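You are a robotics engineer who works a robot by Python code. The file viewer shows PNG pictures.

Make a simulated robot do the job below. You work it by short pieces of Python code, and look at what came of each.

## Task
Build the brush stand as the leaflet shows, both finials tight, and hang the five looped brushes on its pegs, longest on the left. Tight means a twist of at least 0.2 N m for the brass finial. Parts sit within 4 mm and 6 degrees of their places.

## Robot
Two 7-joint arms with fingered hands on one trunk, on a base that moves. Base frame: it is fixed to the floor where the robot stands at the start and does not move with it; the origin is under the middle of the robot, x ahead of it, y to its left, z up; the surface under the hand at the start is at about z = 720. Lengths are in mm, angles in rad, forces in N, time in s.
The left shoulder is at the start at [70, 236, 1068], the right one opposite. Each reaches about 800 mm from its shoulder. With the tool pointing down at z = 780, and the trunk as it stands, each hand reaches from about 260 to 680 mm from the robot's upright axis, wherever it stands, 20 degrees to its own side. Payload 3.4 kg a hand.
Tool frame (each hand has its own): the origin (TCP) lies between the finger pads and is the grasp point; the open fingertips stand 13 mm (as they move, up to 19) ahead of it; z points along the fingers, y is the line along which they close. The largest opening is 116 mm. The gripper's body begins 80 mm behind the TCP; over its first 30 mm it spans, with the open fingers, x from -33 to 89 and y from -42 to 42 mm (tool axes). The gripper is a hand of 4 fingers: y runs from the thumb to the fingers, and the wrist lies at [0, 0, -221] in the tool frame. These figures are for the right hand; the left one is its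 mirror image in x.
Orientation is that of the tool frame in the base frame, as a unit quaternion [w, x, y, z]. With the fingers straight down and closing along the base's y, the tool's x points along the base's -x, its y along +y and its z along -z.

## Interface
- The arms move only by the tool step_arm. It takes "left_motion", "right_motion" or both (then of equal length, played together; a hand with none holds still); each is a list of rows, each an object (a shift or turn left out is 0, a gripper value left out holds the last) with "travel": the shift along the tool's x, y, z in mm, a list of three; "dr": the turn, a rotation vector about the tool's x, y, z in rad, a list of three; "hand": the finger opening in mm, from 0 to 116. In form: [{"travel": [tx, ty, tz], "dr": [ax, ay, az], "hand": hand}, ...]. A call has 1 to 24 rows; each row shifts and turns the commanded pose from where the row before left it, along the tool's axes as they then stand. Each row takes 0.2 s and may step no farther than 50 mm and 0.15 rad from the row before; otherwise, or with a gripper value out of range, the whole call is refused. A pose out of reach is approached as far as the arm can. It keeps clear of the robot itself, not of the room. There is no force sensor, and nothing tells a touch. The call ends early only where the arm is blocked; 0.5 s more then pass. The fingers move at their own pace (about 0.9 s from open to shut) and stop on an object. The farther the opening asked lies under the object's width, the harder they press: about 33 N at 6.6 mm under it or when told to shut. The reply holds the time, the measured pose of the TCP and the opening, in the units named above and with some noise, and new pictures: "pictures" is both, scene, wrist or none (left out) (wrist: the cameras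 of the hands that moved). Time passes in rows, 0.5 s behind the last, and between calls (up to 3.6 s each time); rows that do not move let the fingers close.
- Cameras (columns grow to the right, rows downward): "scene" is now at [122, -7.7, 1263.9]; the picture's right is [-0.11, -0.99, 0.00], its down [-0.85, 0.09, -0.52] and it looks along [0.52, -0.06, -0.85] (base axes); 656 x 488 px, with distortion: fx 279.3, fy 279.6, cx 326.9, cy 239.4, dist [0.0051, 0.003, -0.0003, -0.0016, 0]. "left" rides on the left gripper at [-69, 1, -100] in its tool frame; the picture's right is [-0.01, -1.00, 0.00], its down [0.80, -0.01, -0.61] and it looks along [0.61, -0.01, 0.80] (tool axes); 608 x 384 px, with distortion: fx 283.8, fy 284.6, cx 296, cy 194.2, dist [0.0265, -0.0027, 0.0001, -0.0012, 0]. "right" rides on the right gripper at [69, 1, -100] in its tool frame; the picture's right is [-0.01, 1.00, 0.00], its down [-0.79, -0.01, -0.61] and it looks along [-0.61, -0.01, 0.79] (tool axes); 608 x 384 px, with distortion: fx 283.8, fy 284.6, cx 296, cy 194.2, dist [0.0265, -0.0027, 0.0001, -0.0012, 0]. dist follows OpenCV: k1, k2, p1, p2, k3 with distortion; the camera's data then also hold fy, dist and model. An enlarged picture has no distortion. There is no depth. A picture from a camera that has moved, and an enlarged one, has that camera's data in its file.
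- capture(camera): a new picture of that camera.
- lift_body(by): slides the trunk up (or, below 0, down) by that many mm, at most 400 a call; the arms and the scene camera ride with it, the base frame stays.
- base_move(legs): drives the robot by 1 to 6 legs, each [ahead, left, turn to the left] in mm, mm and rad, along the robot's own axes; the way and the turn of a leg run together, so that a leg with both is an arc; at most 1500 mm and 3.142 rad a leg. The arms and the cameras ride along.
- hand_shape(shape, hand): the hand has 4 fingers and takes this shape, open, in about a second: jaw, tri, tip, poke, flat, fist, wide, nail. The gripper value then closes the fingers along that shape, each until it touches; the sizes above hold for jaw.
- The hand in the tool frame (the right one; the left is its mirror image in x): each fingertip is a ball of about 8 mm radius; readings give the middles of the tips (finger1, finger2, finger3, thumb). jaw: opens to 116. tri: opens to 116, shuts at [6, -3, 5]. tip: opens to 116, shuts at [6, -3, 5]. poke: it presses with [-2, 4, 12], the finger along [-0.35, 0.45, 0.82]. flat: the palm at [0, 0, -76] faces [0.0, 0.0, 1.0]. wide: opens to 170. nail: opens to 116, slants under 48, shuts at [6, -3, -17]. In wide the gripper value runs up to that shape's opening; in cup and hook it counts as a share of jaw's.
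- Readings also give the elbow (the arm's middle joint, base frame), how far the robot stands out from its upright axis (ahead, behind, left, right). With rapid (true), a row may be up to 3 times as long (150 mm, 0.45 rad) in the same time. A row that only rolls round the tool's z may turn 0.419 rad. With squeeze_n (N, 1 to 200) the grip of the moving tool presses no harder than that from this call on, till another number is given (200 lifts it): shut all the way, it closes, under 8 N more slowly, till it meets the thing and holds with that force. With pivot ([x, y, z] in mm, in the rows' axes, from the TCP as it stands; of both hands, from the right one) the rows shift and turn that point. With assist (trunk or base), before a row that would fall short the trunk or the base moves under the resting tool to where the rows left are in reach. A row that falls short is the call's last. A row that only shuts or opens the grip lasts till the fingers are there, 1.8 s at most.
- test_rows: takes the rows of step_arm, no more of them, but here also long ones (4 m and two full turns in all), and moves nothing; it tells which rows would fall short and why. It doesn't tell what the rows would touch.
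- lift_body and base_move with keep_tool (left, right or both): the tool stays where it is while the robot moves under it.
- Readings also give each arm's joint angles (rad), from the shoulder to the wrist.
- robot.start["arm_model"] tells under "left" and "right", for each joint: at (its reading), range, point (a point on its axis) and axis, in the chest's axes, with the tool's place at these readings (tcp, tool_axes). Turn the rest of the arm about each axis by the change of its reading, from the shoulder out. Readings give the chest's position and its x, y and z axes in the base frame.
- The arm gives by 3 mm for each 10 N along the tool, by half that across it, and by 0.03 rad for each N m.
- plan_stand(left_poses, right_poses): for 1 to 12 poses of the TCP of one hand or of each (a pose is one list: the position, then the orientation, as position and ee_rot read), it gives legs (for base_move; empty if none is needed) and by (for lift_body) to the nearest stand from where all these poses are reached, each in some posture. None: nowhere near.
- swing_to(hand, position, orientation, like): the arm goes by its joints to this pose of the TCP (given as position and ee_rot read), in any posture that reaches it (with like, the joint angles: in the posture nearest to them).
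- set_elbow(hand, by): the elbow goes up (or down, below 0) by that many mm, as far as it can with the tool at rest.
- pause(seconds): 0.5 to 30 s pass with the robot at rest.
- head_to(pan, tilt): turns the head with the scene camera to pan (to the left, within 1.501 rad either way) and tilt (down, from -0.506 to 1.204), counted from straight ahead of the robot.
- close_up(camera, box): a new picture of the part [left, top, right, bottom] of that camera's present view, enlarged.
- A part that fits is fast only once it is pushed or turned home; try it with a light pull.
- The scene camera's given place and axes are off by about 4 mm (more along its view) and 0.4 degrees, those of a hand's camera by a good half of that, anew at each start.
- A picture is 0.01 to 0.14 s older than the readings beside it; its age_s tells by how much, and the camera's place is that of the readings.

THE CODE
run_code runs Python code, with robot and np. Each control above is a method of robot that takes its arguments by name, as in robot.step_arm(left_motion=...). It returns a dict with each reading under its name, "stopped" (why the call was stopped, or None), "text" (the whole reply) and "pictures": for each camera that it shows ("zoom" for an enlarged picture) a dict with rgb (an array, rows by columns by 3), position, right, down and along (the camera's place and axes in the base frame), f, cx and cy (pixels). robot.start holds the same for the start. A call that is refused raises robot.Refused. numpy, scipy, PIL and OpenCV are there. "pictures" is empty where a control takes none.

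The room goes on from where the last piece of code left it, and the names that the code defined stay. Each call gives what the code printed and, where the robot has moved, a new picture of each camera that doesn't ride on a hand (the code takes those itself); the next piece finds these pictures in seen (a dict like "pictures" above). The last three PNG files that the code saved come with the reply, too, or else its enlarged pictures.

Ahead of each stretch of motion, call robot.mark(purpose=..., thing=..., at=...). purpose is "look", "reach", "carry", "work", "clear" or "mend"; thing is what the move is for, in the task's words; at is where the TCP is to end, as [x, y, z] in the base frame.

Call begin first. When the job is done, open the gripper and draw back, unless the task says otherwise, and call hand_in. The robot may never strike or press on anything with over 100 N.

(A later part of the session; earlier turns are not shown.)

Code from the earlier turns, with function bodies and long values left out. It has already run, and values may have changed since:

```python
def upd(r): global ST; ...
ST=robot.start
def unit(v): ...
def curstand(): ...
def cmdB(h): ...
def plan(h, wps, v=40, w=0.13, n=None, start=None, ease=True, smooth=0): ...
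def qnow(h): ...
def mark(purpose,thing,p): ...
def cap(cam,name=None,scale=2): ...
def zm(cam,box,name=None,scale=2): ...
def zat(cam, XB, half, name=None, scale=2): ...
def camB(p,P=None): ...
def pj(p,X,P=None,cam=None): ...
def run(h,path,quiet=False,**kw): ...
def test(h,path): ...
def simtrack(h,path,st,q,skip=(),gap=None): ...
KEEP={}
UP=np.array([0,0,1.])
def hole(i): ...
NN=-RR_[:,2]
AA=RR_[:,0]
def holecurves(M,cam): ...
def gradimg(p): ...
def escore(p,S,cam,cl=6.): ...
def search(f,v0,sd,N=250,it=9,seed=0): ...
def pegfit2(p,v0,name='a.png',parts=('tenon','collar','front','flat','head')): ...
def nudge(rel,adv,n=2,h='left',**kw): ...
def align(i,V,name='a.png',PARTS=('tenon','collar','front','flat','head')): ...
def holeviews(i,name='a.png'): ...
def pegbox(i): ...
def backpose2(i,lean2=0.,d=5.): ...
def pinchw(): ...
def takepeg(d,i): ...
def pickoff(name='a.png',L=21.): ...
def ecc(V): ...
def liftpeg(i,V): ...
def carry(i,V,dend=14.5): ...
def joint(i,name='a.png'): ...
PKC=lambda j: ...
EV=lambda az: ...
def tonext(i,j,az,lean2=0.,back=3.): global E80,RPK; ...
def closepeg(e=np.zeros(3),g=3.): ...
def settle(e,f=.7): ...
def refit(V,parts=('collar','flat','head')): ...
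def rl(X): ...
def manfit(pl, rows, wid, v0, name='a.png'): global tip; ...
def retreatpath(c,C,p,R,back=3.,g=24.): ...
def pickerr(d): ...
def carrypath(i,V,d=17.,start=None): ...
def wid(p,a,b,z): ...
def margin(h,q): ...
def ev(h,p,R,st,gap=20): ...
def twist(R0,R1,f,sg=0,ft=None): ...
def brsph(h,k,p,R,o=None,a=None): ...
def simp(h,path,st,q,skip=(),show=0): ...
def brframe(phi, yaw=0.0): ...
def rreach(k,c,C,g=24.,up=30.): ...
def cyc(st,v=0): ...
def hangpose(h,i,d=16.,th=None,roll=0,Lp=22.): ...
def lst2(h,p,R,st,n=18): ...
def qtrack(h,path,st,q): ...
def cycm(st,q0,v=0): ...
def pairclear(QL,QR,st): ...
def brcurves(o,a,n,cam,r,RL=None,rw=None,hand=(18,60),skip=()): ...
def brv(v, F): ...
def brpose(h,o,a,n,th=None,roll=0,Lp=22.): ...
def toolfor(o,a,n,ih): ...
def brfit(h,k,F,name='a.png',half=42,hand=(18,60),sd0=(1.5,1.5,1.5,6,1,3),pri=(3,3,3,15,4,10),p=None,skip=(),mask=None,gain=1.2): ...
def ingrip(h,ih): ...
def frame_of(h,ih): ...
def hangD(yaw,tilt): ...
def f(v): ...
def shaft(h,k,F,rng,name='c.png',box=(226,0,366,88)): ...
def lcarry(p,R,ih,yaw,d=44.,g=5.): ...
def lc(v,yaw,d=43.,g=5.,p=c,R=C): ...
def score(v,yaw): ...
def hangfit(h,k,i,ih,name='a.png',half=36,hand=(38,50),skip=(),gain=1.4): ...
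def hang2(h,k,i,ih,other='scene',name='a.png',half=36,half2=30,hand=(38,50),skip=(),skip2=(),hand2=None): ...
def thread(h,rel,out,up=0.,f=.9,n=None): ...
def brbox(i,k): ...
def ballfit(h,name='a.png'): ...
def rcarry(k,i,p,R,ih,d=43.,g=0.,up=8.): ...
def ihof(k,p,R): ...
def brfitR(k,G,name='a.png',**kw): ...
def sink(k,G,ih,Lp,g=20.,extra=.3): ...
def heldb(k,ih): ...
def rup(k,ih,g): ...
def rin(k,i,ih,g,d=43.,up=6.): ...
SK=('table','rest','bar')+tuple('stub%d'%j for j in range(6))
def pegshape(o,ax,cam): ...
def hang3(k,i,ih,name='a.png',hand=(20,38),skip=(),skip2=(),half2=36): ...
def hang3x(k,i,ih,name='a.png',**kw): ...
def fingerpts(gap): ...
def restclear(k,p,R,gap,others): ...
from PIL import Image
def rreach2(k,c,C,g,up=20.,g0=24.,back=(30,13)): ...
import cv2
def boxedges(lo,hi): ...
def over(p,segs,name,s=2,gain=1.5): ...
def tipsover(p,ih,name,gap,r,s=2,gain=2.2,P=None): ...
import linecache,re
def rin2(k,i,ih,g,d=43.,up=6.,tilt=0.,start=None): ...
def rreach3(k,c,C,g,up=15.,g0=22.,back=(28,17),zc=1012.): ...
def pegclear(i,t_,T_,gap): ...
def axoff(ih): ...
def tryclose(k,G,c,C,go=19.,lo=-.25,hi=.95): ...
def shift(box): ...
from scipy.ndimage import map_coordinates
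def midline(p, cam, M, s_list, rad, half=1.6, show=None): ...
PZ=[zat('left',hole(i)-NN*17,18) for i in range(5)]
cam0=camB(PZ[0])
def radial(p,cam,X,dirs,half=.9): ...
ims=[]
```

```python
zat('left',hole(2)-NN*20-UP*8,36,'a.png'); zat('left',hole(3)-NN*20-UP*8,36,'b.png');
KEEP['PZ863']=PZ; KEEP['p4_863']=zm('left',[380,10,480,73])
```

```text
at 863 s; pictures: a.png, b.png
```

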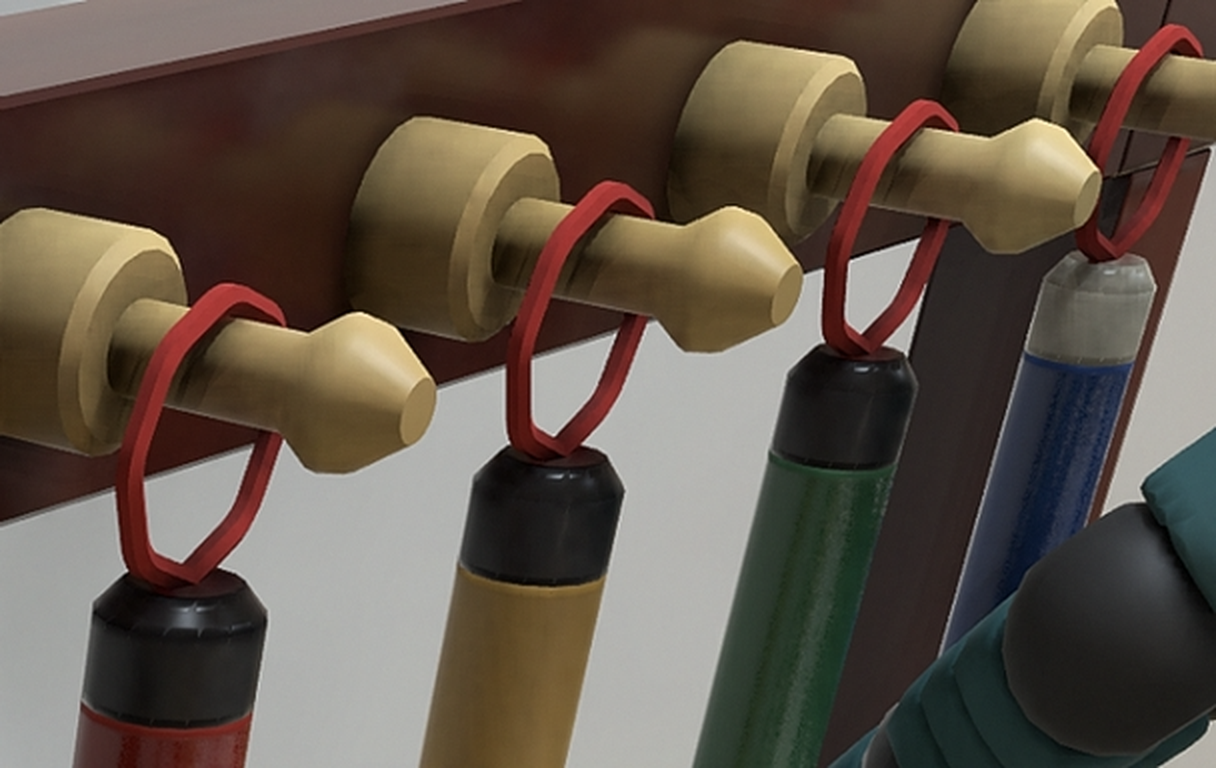

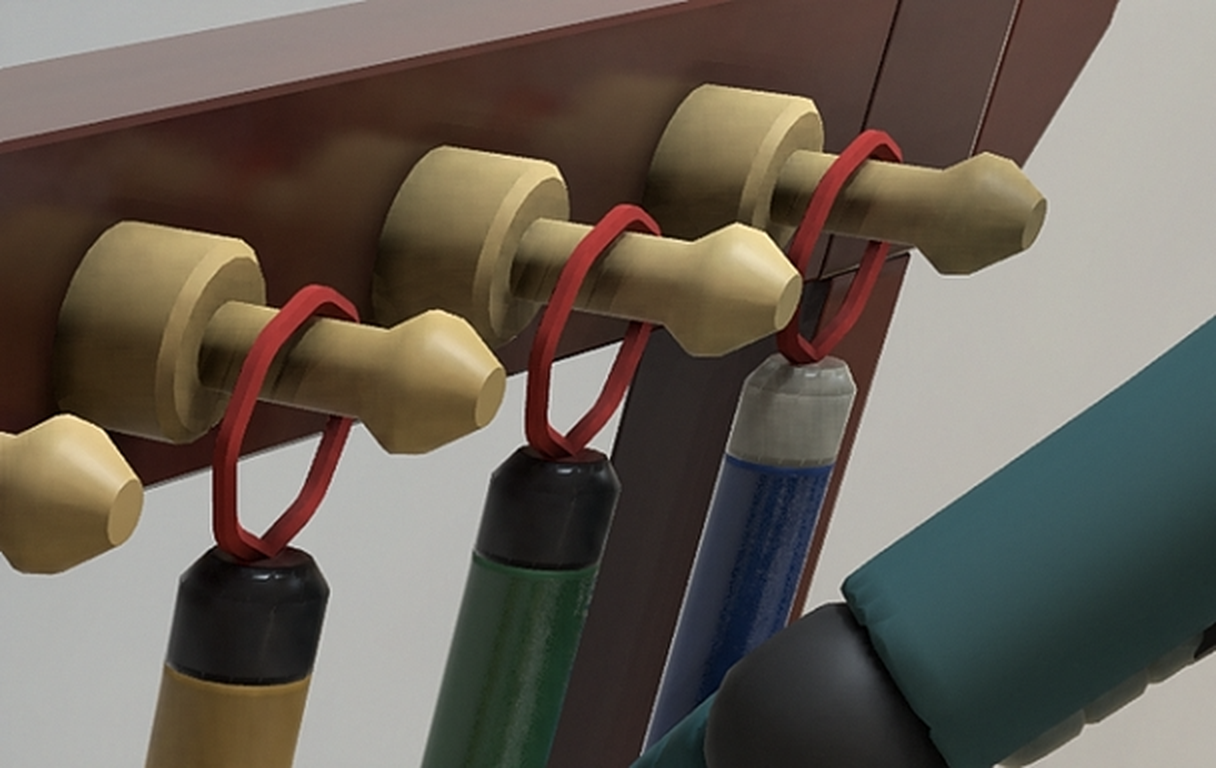

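```python
def straight(PZ,cam0,s_,r_):
    U=[];D=[]
    for i,p_ in enumerate(PZ):
        X=hole(i)-NN*s_; m=np.median(midline(p_,cam0,hole(i),[s_-.4,s_,s_+.4],[r_]*3,half=1.0)[:,0]); v=unit(np.cross(-NN,cam0[0]-X)); v*=np.sign(v[2]); Y=cam0[1].T@(X+m*v-cam0[0]); U.append(Y[:2]/Y[2]); D.append(Y[2])
    U=np.array(U); D=np.array(D); out=[]
    for sel in ([0,1,2,3,4],[1,2,3,4],[1,2,3],[0,1,2,3]):
        k_=np.polyfit(U[sel,0],U[sel,1],1); out.append((-(U[:,1]-np.polyval(k_,U[:,0]))*D).round(2))
    return out
for s_,r_ in ((19.6,3.),(26.4,4.7),(30.3,3.2)): print(s_,*straight(PZ,cam0,s_,r_))
```

```text
19.6 [ 0.08 -0.1  -0.1   0.03  0.08] [ 0.26  0.02 -0.04  0.02  0.  ] [ 0.26  0.02 -0.04  0.03  0.01] [ 0.06 -0.09 -0.06  0.1   0.17]
26.4 [ 0.1  -0.12 -0.08  0.01  0.11] [ 0.31  0.01 -0.02 -0.01  0.02] [ 0.29  0.01 -0.02  0.01  0.05] [ 0.07 -0.11 -0.04  0.09  0.23]
30.3 [ 0.1  -0.13 -0.1   0.05  0.08] [ 0.31  0.01 -0.04  0.03 -0.01] [ 0.32  0.02 -0.04  0.02 -0.02] [ 0.07 -0.12 -0.06  0.11  0.18]
at 863 s; pictures: none, as the robot has not moved
```

```python
lsd=cv2.createLineSegmentDetector(cv2.LSD_REFINE_ADV); SEG=[]; tiles=[]
for bx in ([160,0,320,101],[280,0,480,126],[200,80,360,181],[340,60,480,148],[200,170,360,271],[220,240,380,341],[300,170,460,271]):
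    p_=zm('left',bx); gr=cv2.cvtColor((255*(p_['rgb']/255.)**(1/1.6)).astype(np.uint8),cv2.COLOR_RGB2GRAY); Ls=lsd.detect(gr)[0].reshape(-1,4); tiles.append(p_)
    for l in Ls:
        n_=np.hypot(l[2]-l[0],l[3]-l[1])
        if n_>30:
            a_=np.array([(l[0]-p_['cx'])/p_['f'],(l[1]-p_['cy'])/p_['f'],1]); b2=np.array([(l[2]-p_['cx'])/p_['f'],(l[3]-p_['cy'])/p_['f'],1]); SEG.append((unit(np.cross(a_,b2)),n_,len(tiles)-1,l))
Rc=cam0[1].copy(); DIRS=np.array([AA,UP,NN]); Nn=np.array([s_[0] for s_ in SEG]); Ln=np.array([s_[1] for s_ in SEG])
E=np.degrees((Nn@Rc.T)@DIRS.T); cl=np.abs(E).argmin(1); ee=E[np.arange(len(E)),cl]; ok_=np.abs(ee)<1.0
sh=[t_['rgb'].copy() for t_ in tiles]
for s_,c_,e_,o_ in zip(SEG,cl,ee,ok_):
    if o_:
        l=s_[3].round().astype(int); col=[(255,0,0),(0,255,0),(0,120,255)][c_]; cv2.line(sh[s_[2]],(l[0],l[1]),(l[2],l[3]),col,1,cv2.LINE_AA); cv2.putText(sh[s_[2]],'%.2f'%e_,((l[0]+l[2])//2,(l[1]+l[3])//2),0,.4,(255,255,0),1)
Image.fromarray(np.vstack([np.hstack(sh[:2]),np.hstack(sh[2:4])])).save('a.png'); Image.fromarray(np.vstack([np.hstack(sh[4:6]),np.hstack([sh[6],sh[6]*0])])).save('b.png'); print(ok_.sum(),[int((ok_&(cl==j)).sum()) for j in range(3)])
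```

```text
203 [64, 111, 28]
at 863 s; pictures: a.png, b.png
```

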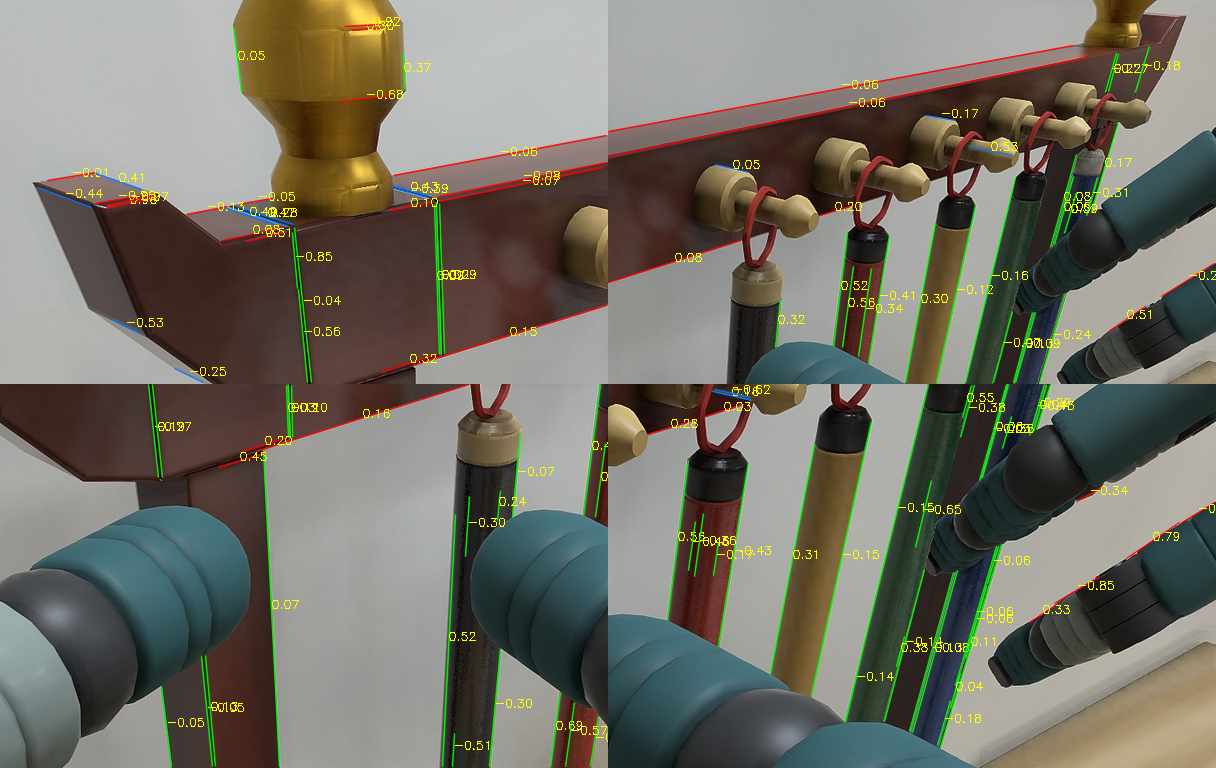

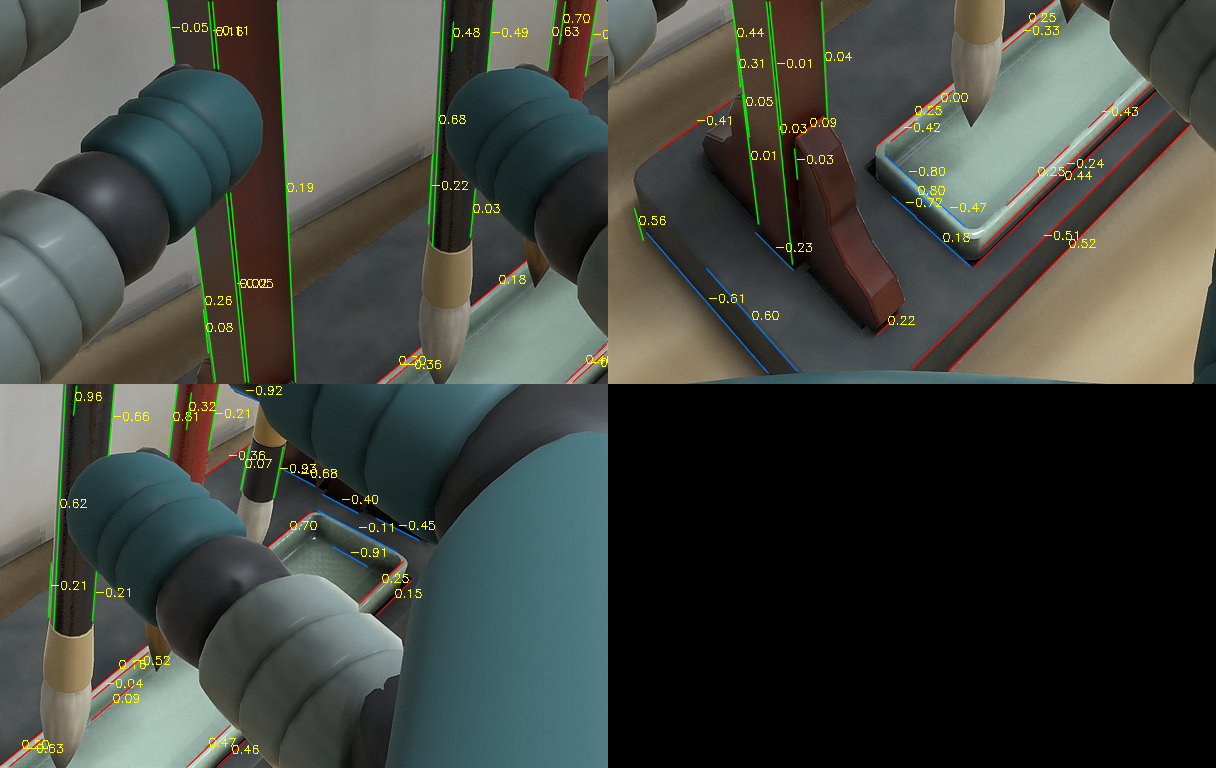

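```python
def tiltof(n): n=Rc@n; return float(np.degrees((n@NN)/(n@UP)))
for s_,c_,e_ in zip(SEG,cl,ee):
    if c_==2 and abs(e_)<1.3 and s_[2] in (0,2): print(s_[2],s_[3].round(),round(s_[1]),round(tiltof(s_[0]),2),'yaw lever',round(float((Rc@s_[0])@AA/((Rc@s_[0])@UP)),2))
# pegs: top outline of the collar and both outlines of the neck and tip
def outl(p,M,s_,r_,sg,half=.8):
    X=M-NN*s_; w=cam0[0]-X; w=w-NN*(w@NN); v=unit(np.cross(-NN,w)); v*=np.sign(v[2]); P_=X+sg*r_*v; d=pj(p,[P_+sg*v],cam=cam0)[0]-pj(p,[P_],cam=cam0)[0]; sc=p['f']/((P_-cam0[0])@cam0[1][:,2]); return radial(p,cam0,[P_],[unit(d)],half)[0,0]*sc/np.linalg.norm(d)
for i,p_ in enumerate(PZ):
    M=hole(i); ss=np.linspace(1.5,7.5,13); top=np.array([outl(p_,M,s_,6.9,1) for s_ in ss]); bot=np.array([outl(p_,M,s_,6.9,-1) for s_ in ss])
    tip=np.median(midline(p_,cam0,M,[29.9,30.3,30.7],[3.3,3.2,3.],half=1.)[:,0]); mid=(np.median(top)-np.median(bot))/2
    print(i,'collar top slope',np.degrees(np.polyfit(ss,top,1)[0]).round(2),'collar mid',mid.round(2),'r',(6.9+(np.median(top)+np.median(bot))/2).round(2),'spread',top.std().round(2),bot.std().round(2),'tip',tip.round(2),'tilt',np.degrees((tip-mid)/25.8).round(2))
```

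```text
0 [288. 226. 231. 207.] 60 -0.3 yaw lever 0.42
0 [ 46. 185. 106. 209.] 64 -1.4 yaw lever 0.53
0 [427. 197. 394. 188.] 34 -0.41 yaw lever 0.33
0 [242. 208. 293. 224.] 54 -0.51 yaw lever 0.42
0 [392. 185. 428. 195.] 38 -0.45 yaw lever 0.33
0 [139. 333. 111. 319.] 31 -0.66 yaw lever 0.72
0 [ 91. 207.  37. 187.] 58 -0.5 yaw lever 0.51
0 [ 95. 173. 141. 189.] 49 -0.45 yaw lever 0.44
0 [226. 208. 273. 223.] 50 -0.53 yaw lever 0.43
0 [203. 382. 174. 368.] 32 -0.32 yaw lever 0.75
2 [ 31. 238.   2. 217.] 36 -1.63 yaw lever 1.21
0 collar top slope 0.17 collar mid 0.36 r 6.9 spread 0.01 0.01 tip 0.41 tilt 0.11
1 collar top slope -0.37 collar mid 0.21 r 6.95 spread 0.01 0.02 tip 0.05 tilt -0.34
2 collar top slope -0.37 collar mid 0.11 r 6.97 spread 0.02 0.25 tip -0.04 tilt -0.34
3 collar top slope -0.39 collar mid 0.02 r 7.06 spread 0.02 0.44 tip -0.02 tilt -0.08
4 collar top slope -0.25 collar mid -0.17 r 7.2 spread 0.01 0.25 tip -0.1 tilt 0.16
at 863 s; pictures: none, as the robot has not moved
```

```python
c,C=cmdB('right'); st=curstand(); d=-NN*28+UP*17; c1=c+d; c2=c1+AA*55-NN*16; c2[2]=1003.
path=[[c+d*.35,C,21.],[c1,C,21.]]+plan('right',[(c1+AA*12-NN*10+UP*13,C,24.),(c2,C,32.),(np.array([-78,-300,1020.]),C,50.),(np.array([-100,-440,1020.]),C,60.)],v=45,smooth=2,start=(c1,C))
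ok,mj,w,Q=simtrack('right',path,st,qnow('right'),skip=SK); print(len(path),ok,mj,w)
assert ok and all(v[0]>9 for k_,v in w.items() if k_!='br4') and test('right',path)
mark('clear','blue brush',path[-1][0]); run('right',path)
PZ2=[zat('left',hole(i)-NN*17,18) for i in range(5)]; cam1=camB(PZ2[0])
for s_,r_ in ((19.6,3.),(30.3,3.2)): print(s_,straight(PZ2,cam1,s_,r_)[2])
zat('scene',np.array([0,-2,905.]),270,'a.png'); cap('left','b.png'); zat('scene',hole(2)-NN*10,135,'c.png');
```

```text
11 True 0.31 {'leaf': (25, 'hand', 1), 'postR': (29, 'hand', 0), 'rail2': (31, 'hand', 0), 'peg4': (24, 'hand', 0), 'peg3': (17, 'hand', 0), 'br3': (11, 'hand', 0), 'br4': (1, 'hand', 0)}
every row is in reach
right t 865.6 at [-100.62 -441.   1018.3 ] err [-0.62 -1.   -1.7 ] rot err mrad [-0.85 -1.91 -2.16] gap 59.0 q [1.34, 1.55, -1.29, 2.18, -1.97, 1.02, -0.92] elb [-510. -608. 1171.] chest z 1169.5
19.6 [ 0.97 -0.07  0.17 -0.1  -0.4 ]
30.3 [-0.53  0.01 -0.03  0.02 -0.08]
at 866 s; pictures: scene, a.png, b.png, c.png
```

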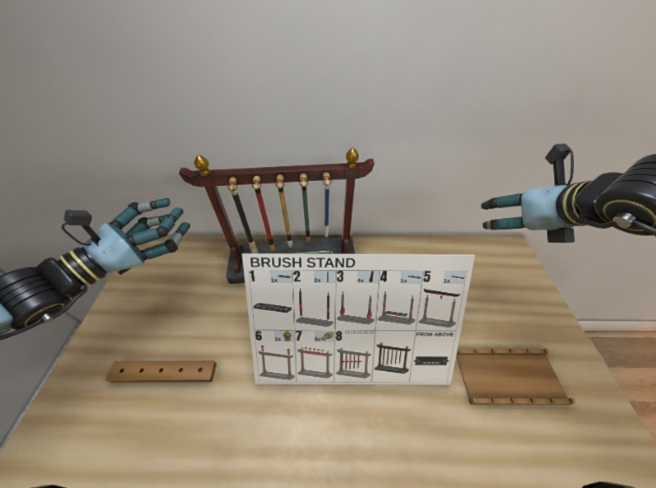

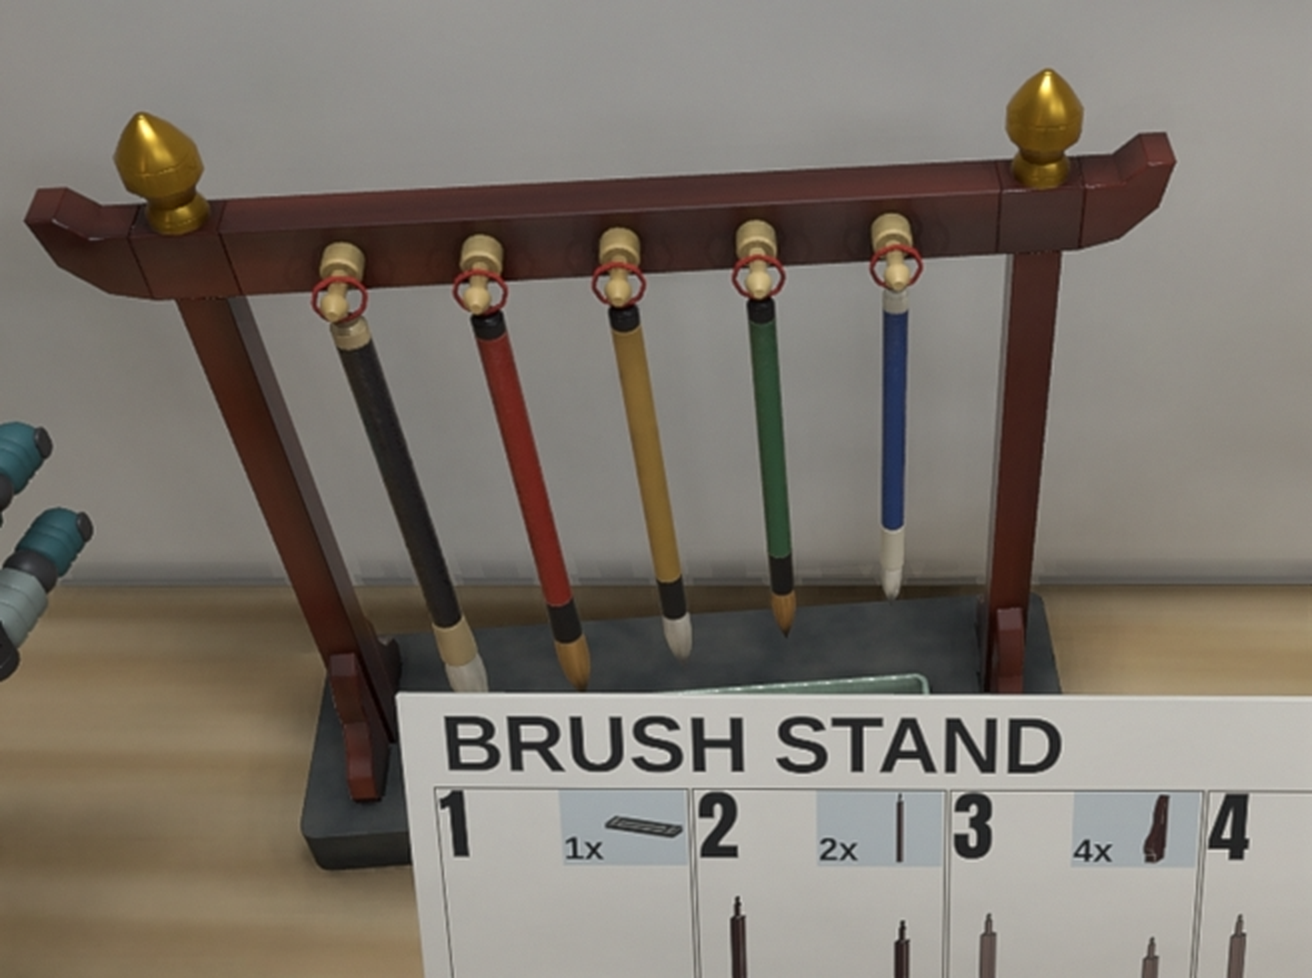

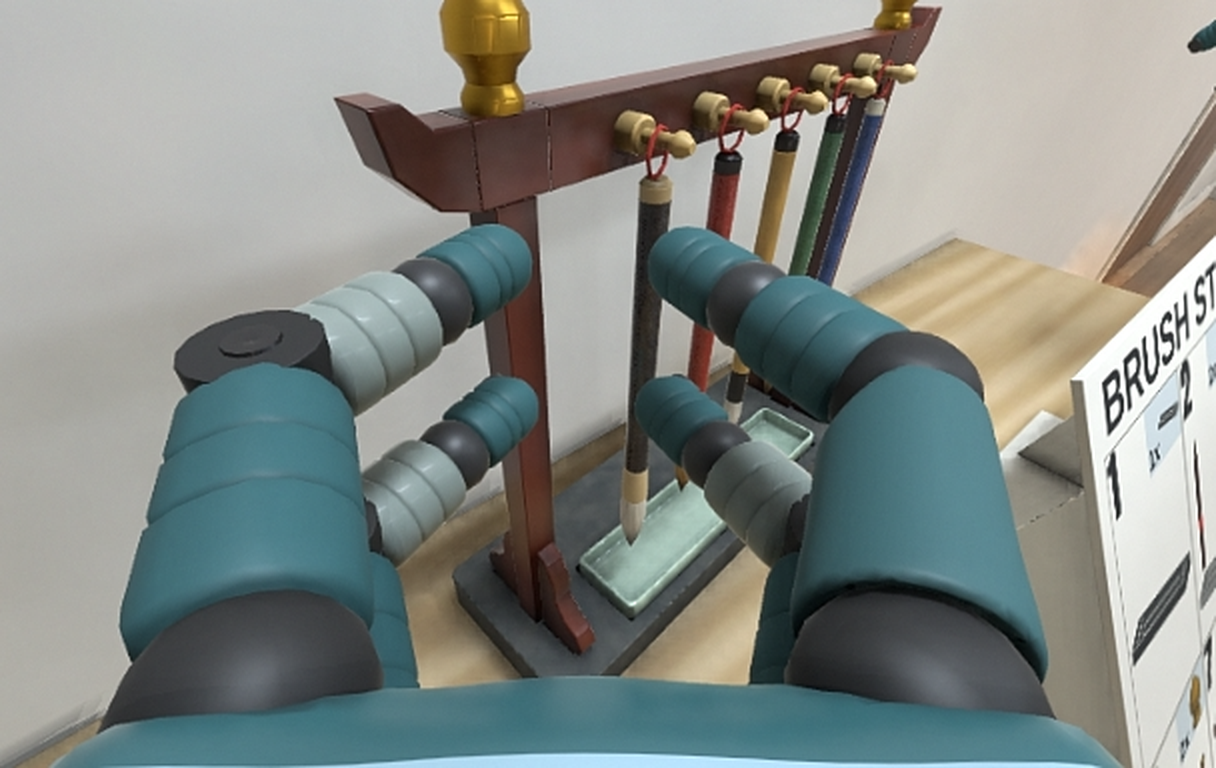

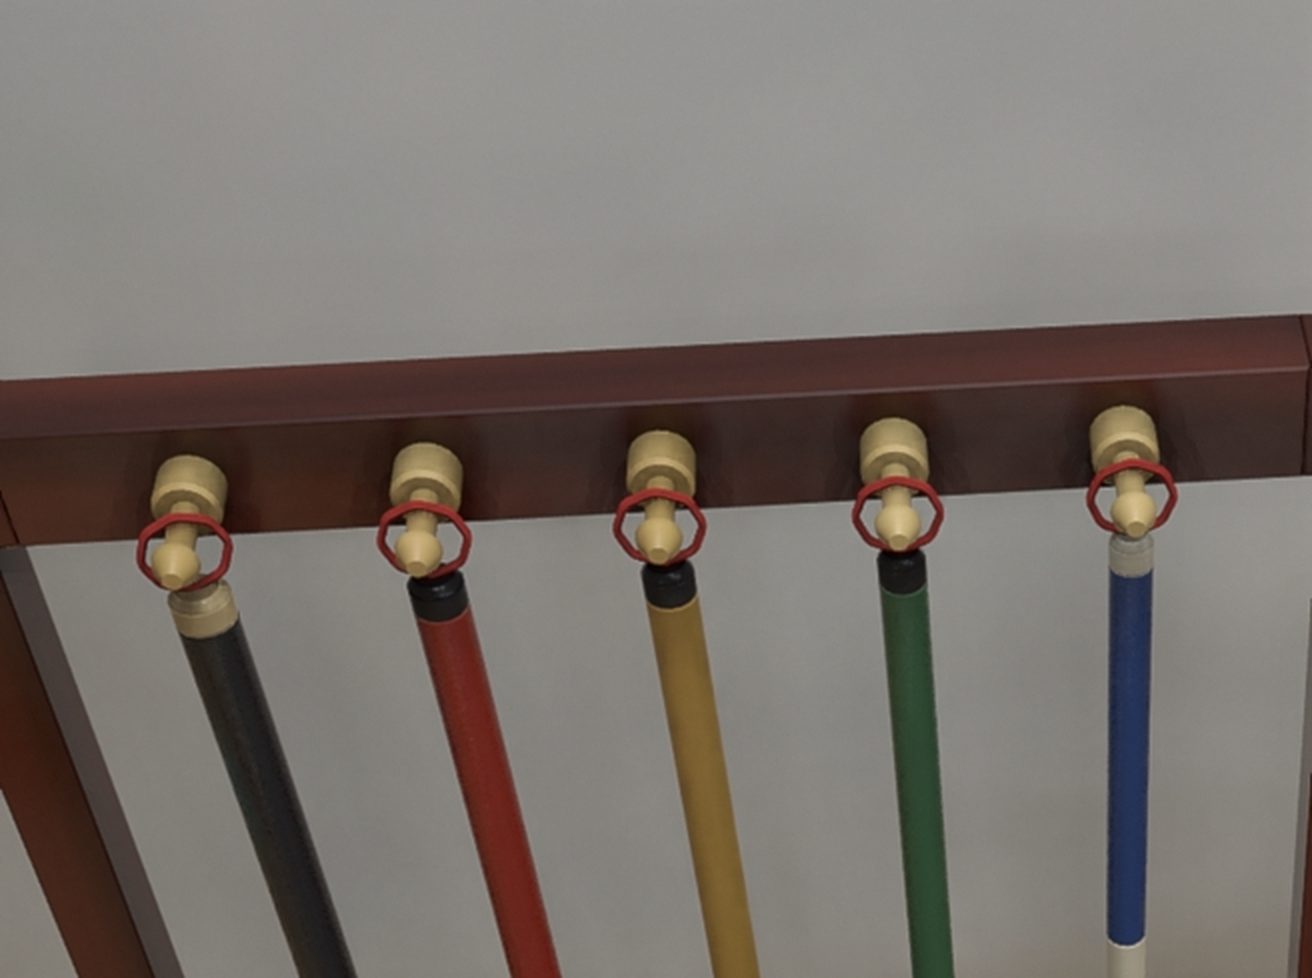

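```python
def recam(PZ_,cam):
    # take out the reading noise: shift the camera so that the model meets peg 2 as before
    best=None
    for dz in np.arange(-2,2.01,.25):
        for dx in np.arange(-2,2.01,.5):
            c_=(cam[0]+UP*dz+NN*dx,cam[1]); s_=sum(escore(PZ_[i],pegshape(hole(i),-NN,c_[0]),c_,14.) for i in (1,2,3))
            if best is None or s_>best[0]: best=(s_,c_)
    return best[1]
cam0=recam(PZ2,cam1)
for s_,r_ in ((19.6,3.),(26.4,4.7),(30.3,3.2)): print(s_,straight(PZ2,cam0,s_,r_)[2])
zm('scene',[372,326,464,386],'a.png'); zat('left',np.array([-8,146,775.]),75,'b.png'); zat('scene',np.array([20,-152,790.]),70,'c.png');
```

```text
19.6 [ 0.15  0.01 -0.03  0.02  0.03]
26.4 [ 0.21  0.01 -0.01  0.01  0.05]
30.3 [ 0.21  0.02 -0.04  0.02  0.05]
at 866 s; pictures: a.png, b.png, c.png
```

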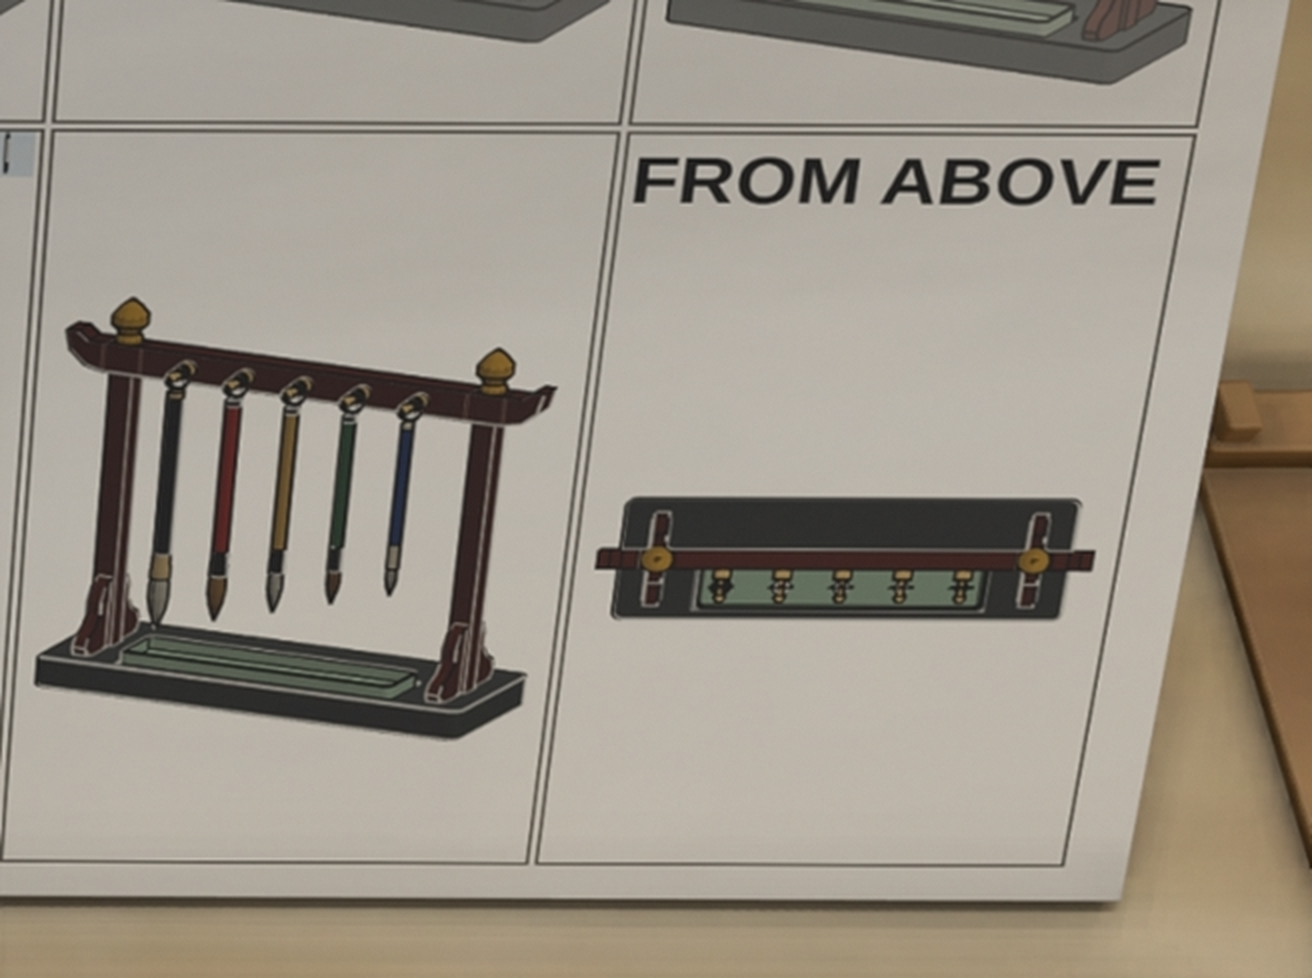

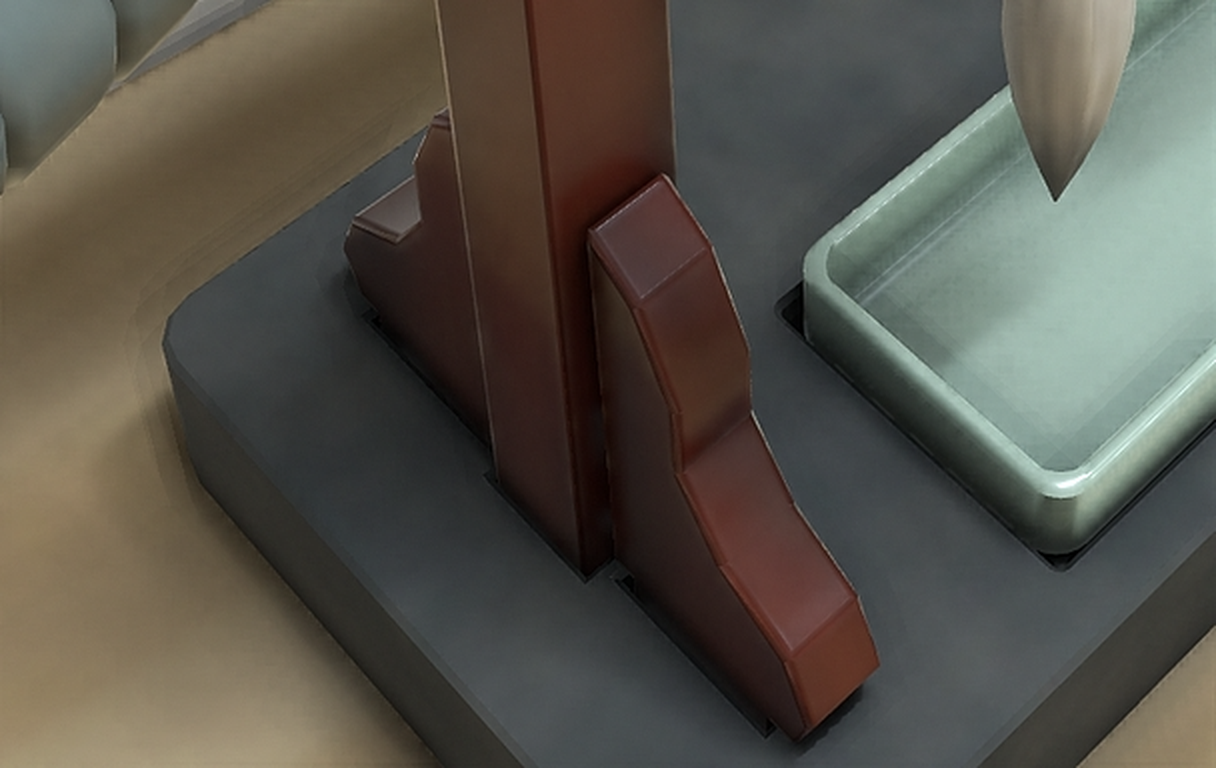

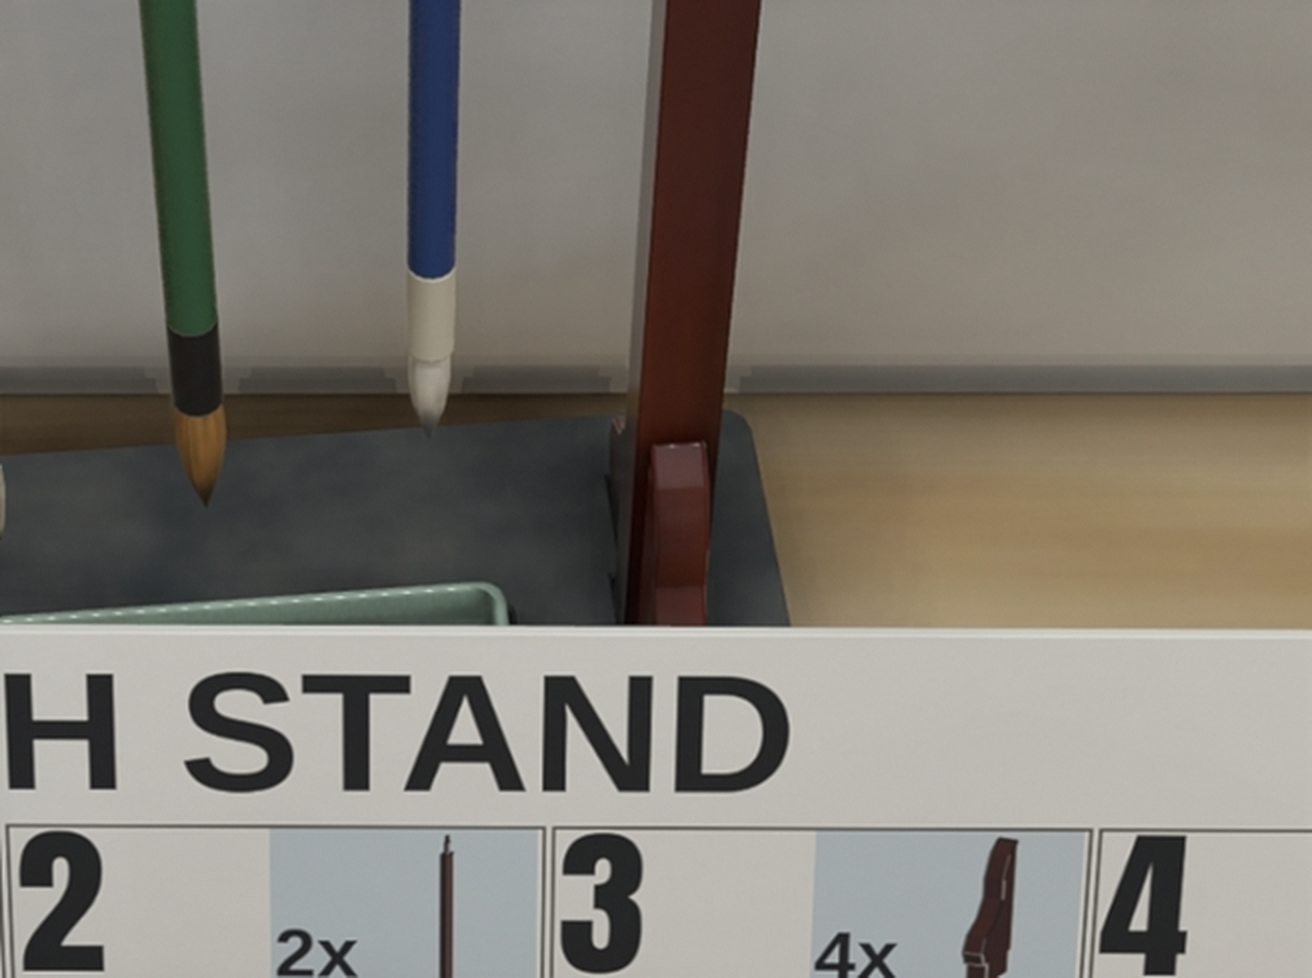

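```python
bxs=[[296,40,400,106],[370,14,474,80]]; A0=[zm('left',b_) for b_ in bxs]
upd(robot.pause(seconds=10)); A1=[zm('left',b_) for b_ in bxs]
def sh2(p0,p1,X,h_=(26,26)):
    u=pj(p0,[X],cam=cam0)[0].round().astype(int); l,t=u[0]-h_[0],u[1]-h_[1]; f=lambda p:cv2.GaussianBlur(cv2.cvtColor(p['rgb'],cv2.COLOR_RGB2GRAY).astype(np.float32),(0,0),1.); M=np.array([[1,0,l],[0,1,t]],np.float32)
    _,M=cv2.findTransformECC(f(p0)[t:t+2*h_[1],l:l+2*h_[0]],f(p1),M,cv2.MOTION_TRANSLATION,(3,100,1e-6),None,1); return ((M[:,2]-[l,t])*((X-cam0[0])@cam0[1][:,2])/p0['f']).round(2)
for i in range(5):
    j=0 if i<2 else 1; print(i,'head',sh2(A0[j],A1[j],hole(i)-NN*28),'collar',sh2(A0[j],A1[j],hole(i)-NN*5+UP*4),'loop',sh2(A0[j],A1[j],hole(i)-NN*17-UP*14))
Image.fromarray(np.vstack([np.hstack([p_['rgb'] for p_ in A0]),np.hstack([p_['rgb'] for p_ in A1])])).save('a.png')
```

```text
0 head [ 0.03 -0.05] collar [ 0.02 -0.05] loop [ 0.03 -0.05]
1 head [ 0.03 -0.05] collar [ 0.05 -0.05] loop [ 0.03 -0.06]
2 head [ 0.04 -0.04] collar [ 0.05 -0.05] loop [ 0.04 -0.05]
3 head [ 0.05 -0.06] collar [ 0.05 -0.06] loop [ 0.04 -0.06]
4 head [ 0.07 -0.05] collar [ 0.06 -0.06] loop [ 0.04 -0.06]
at 876 s; pictures: scene, a.png
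```

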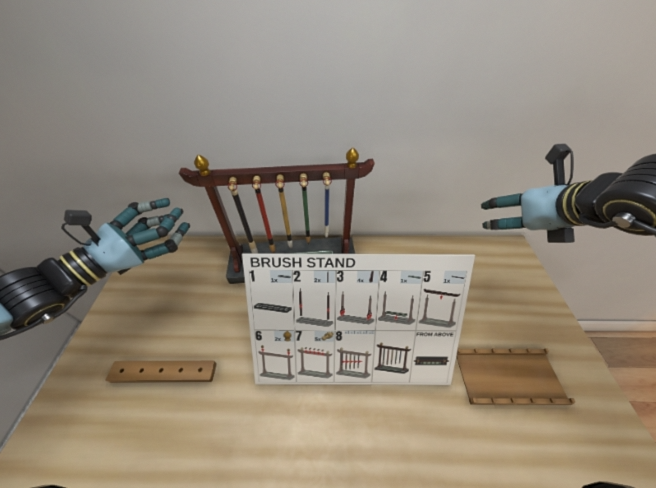

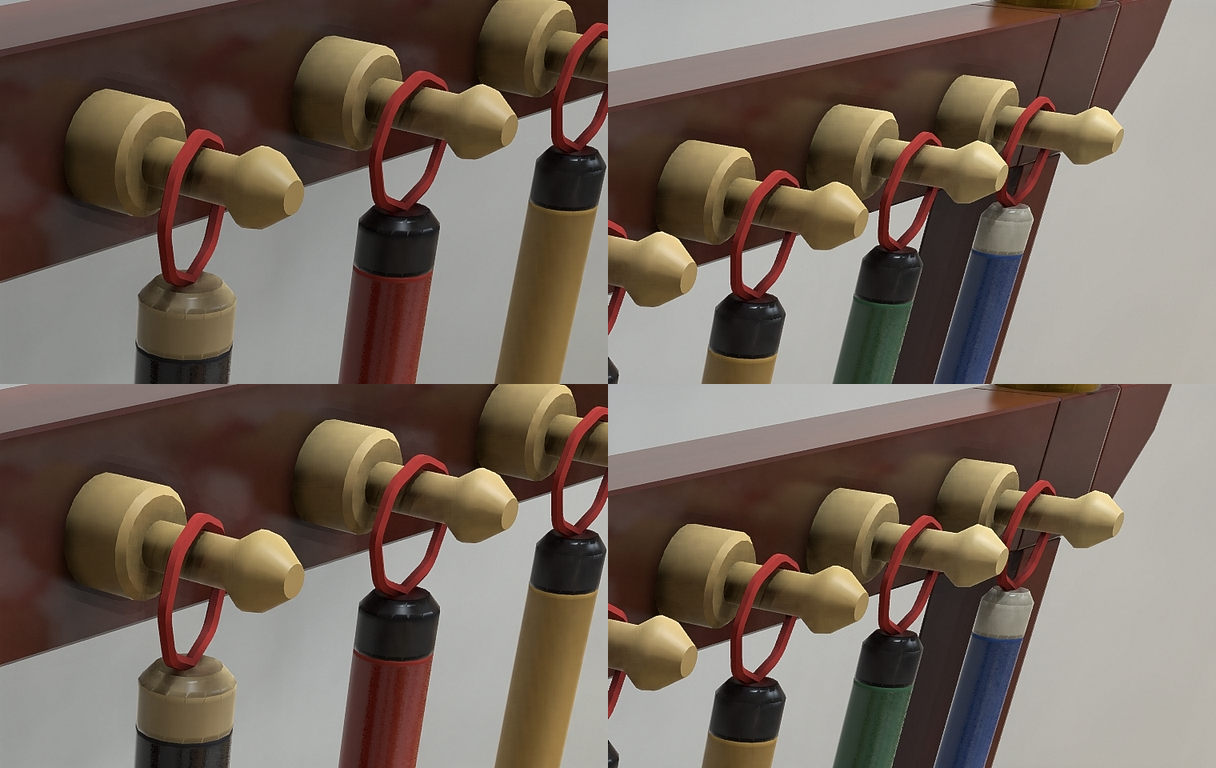

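```python
c,C=cmdB('left'); st=curstand(); path=plan('left',[(c-C[:,2]*90+np.array([0,25,0.]),C,60.)],v=40)
ok,mj,w,Q=simtrack('left',path,st,qnow('left')); print(len(path),ok,mj,w,Q[-1].round(2))
assert ok and mj>.05 and all(v[0]>15 for v in w.values()) and test('left',path)
mark('clear','brush stand',path[-1][0]); run('left',path)
zat('scene',np.array([0,-2,905.]),270,'a.png'); cap('left','b.png'); cap('scene','c.png'); print(ST['left_finger_gap'],ST['right_finger_gap'])
```

```text
4 True 0.36 {} [ 0.98  1.89 -1.61  1.97 -2.5  -0.81 -0.91]
every row is in reach
left t 876.9 at [-173.22  269.18 1019.8 ] err [ 1.75 -0.21  1.06] rot err mrad [-1.86 -0.72 -1.74] gap 59.0 q [0.95, 1.9, -1.59, 1.98, -2.49, -0.82, -0.92] elb [-594.  406. 1205.] chest z 1169.5
59.0 59.0
at 877 s; pictures: scene, a.png, b.png, c.png
```

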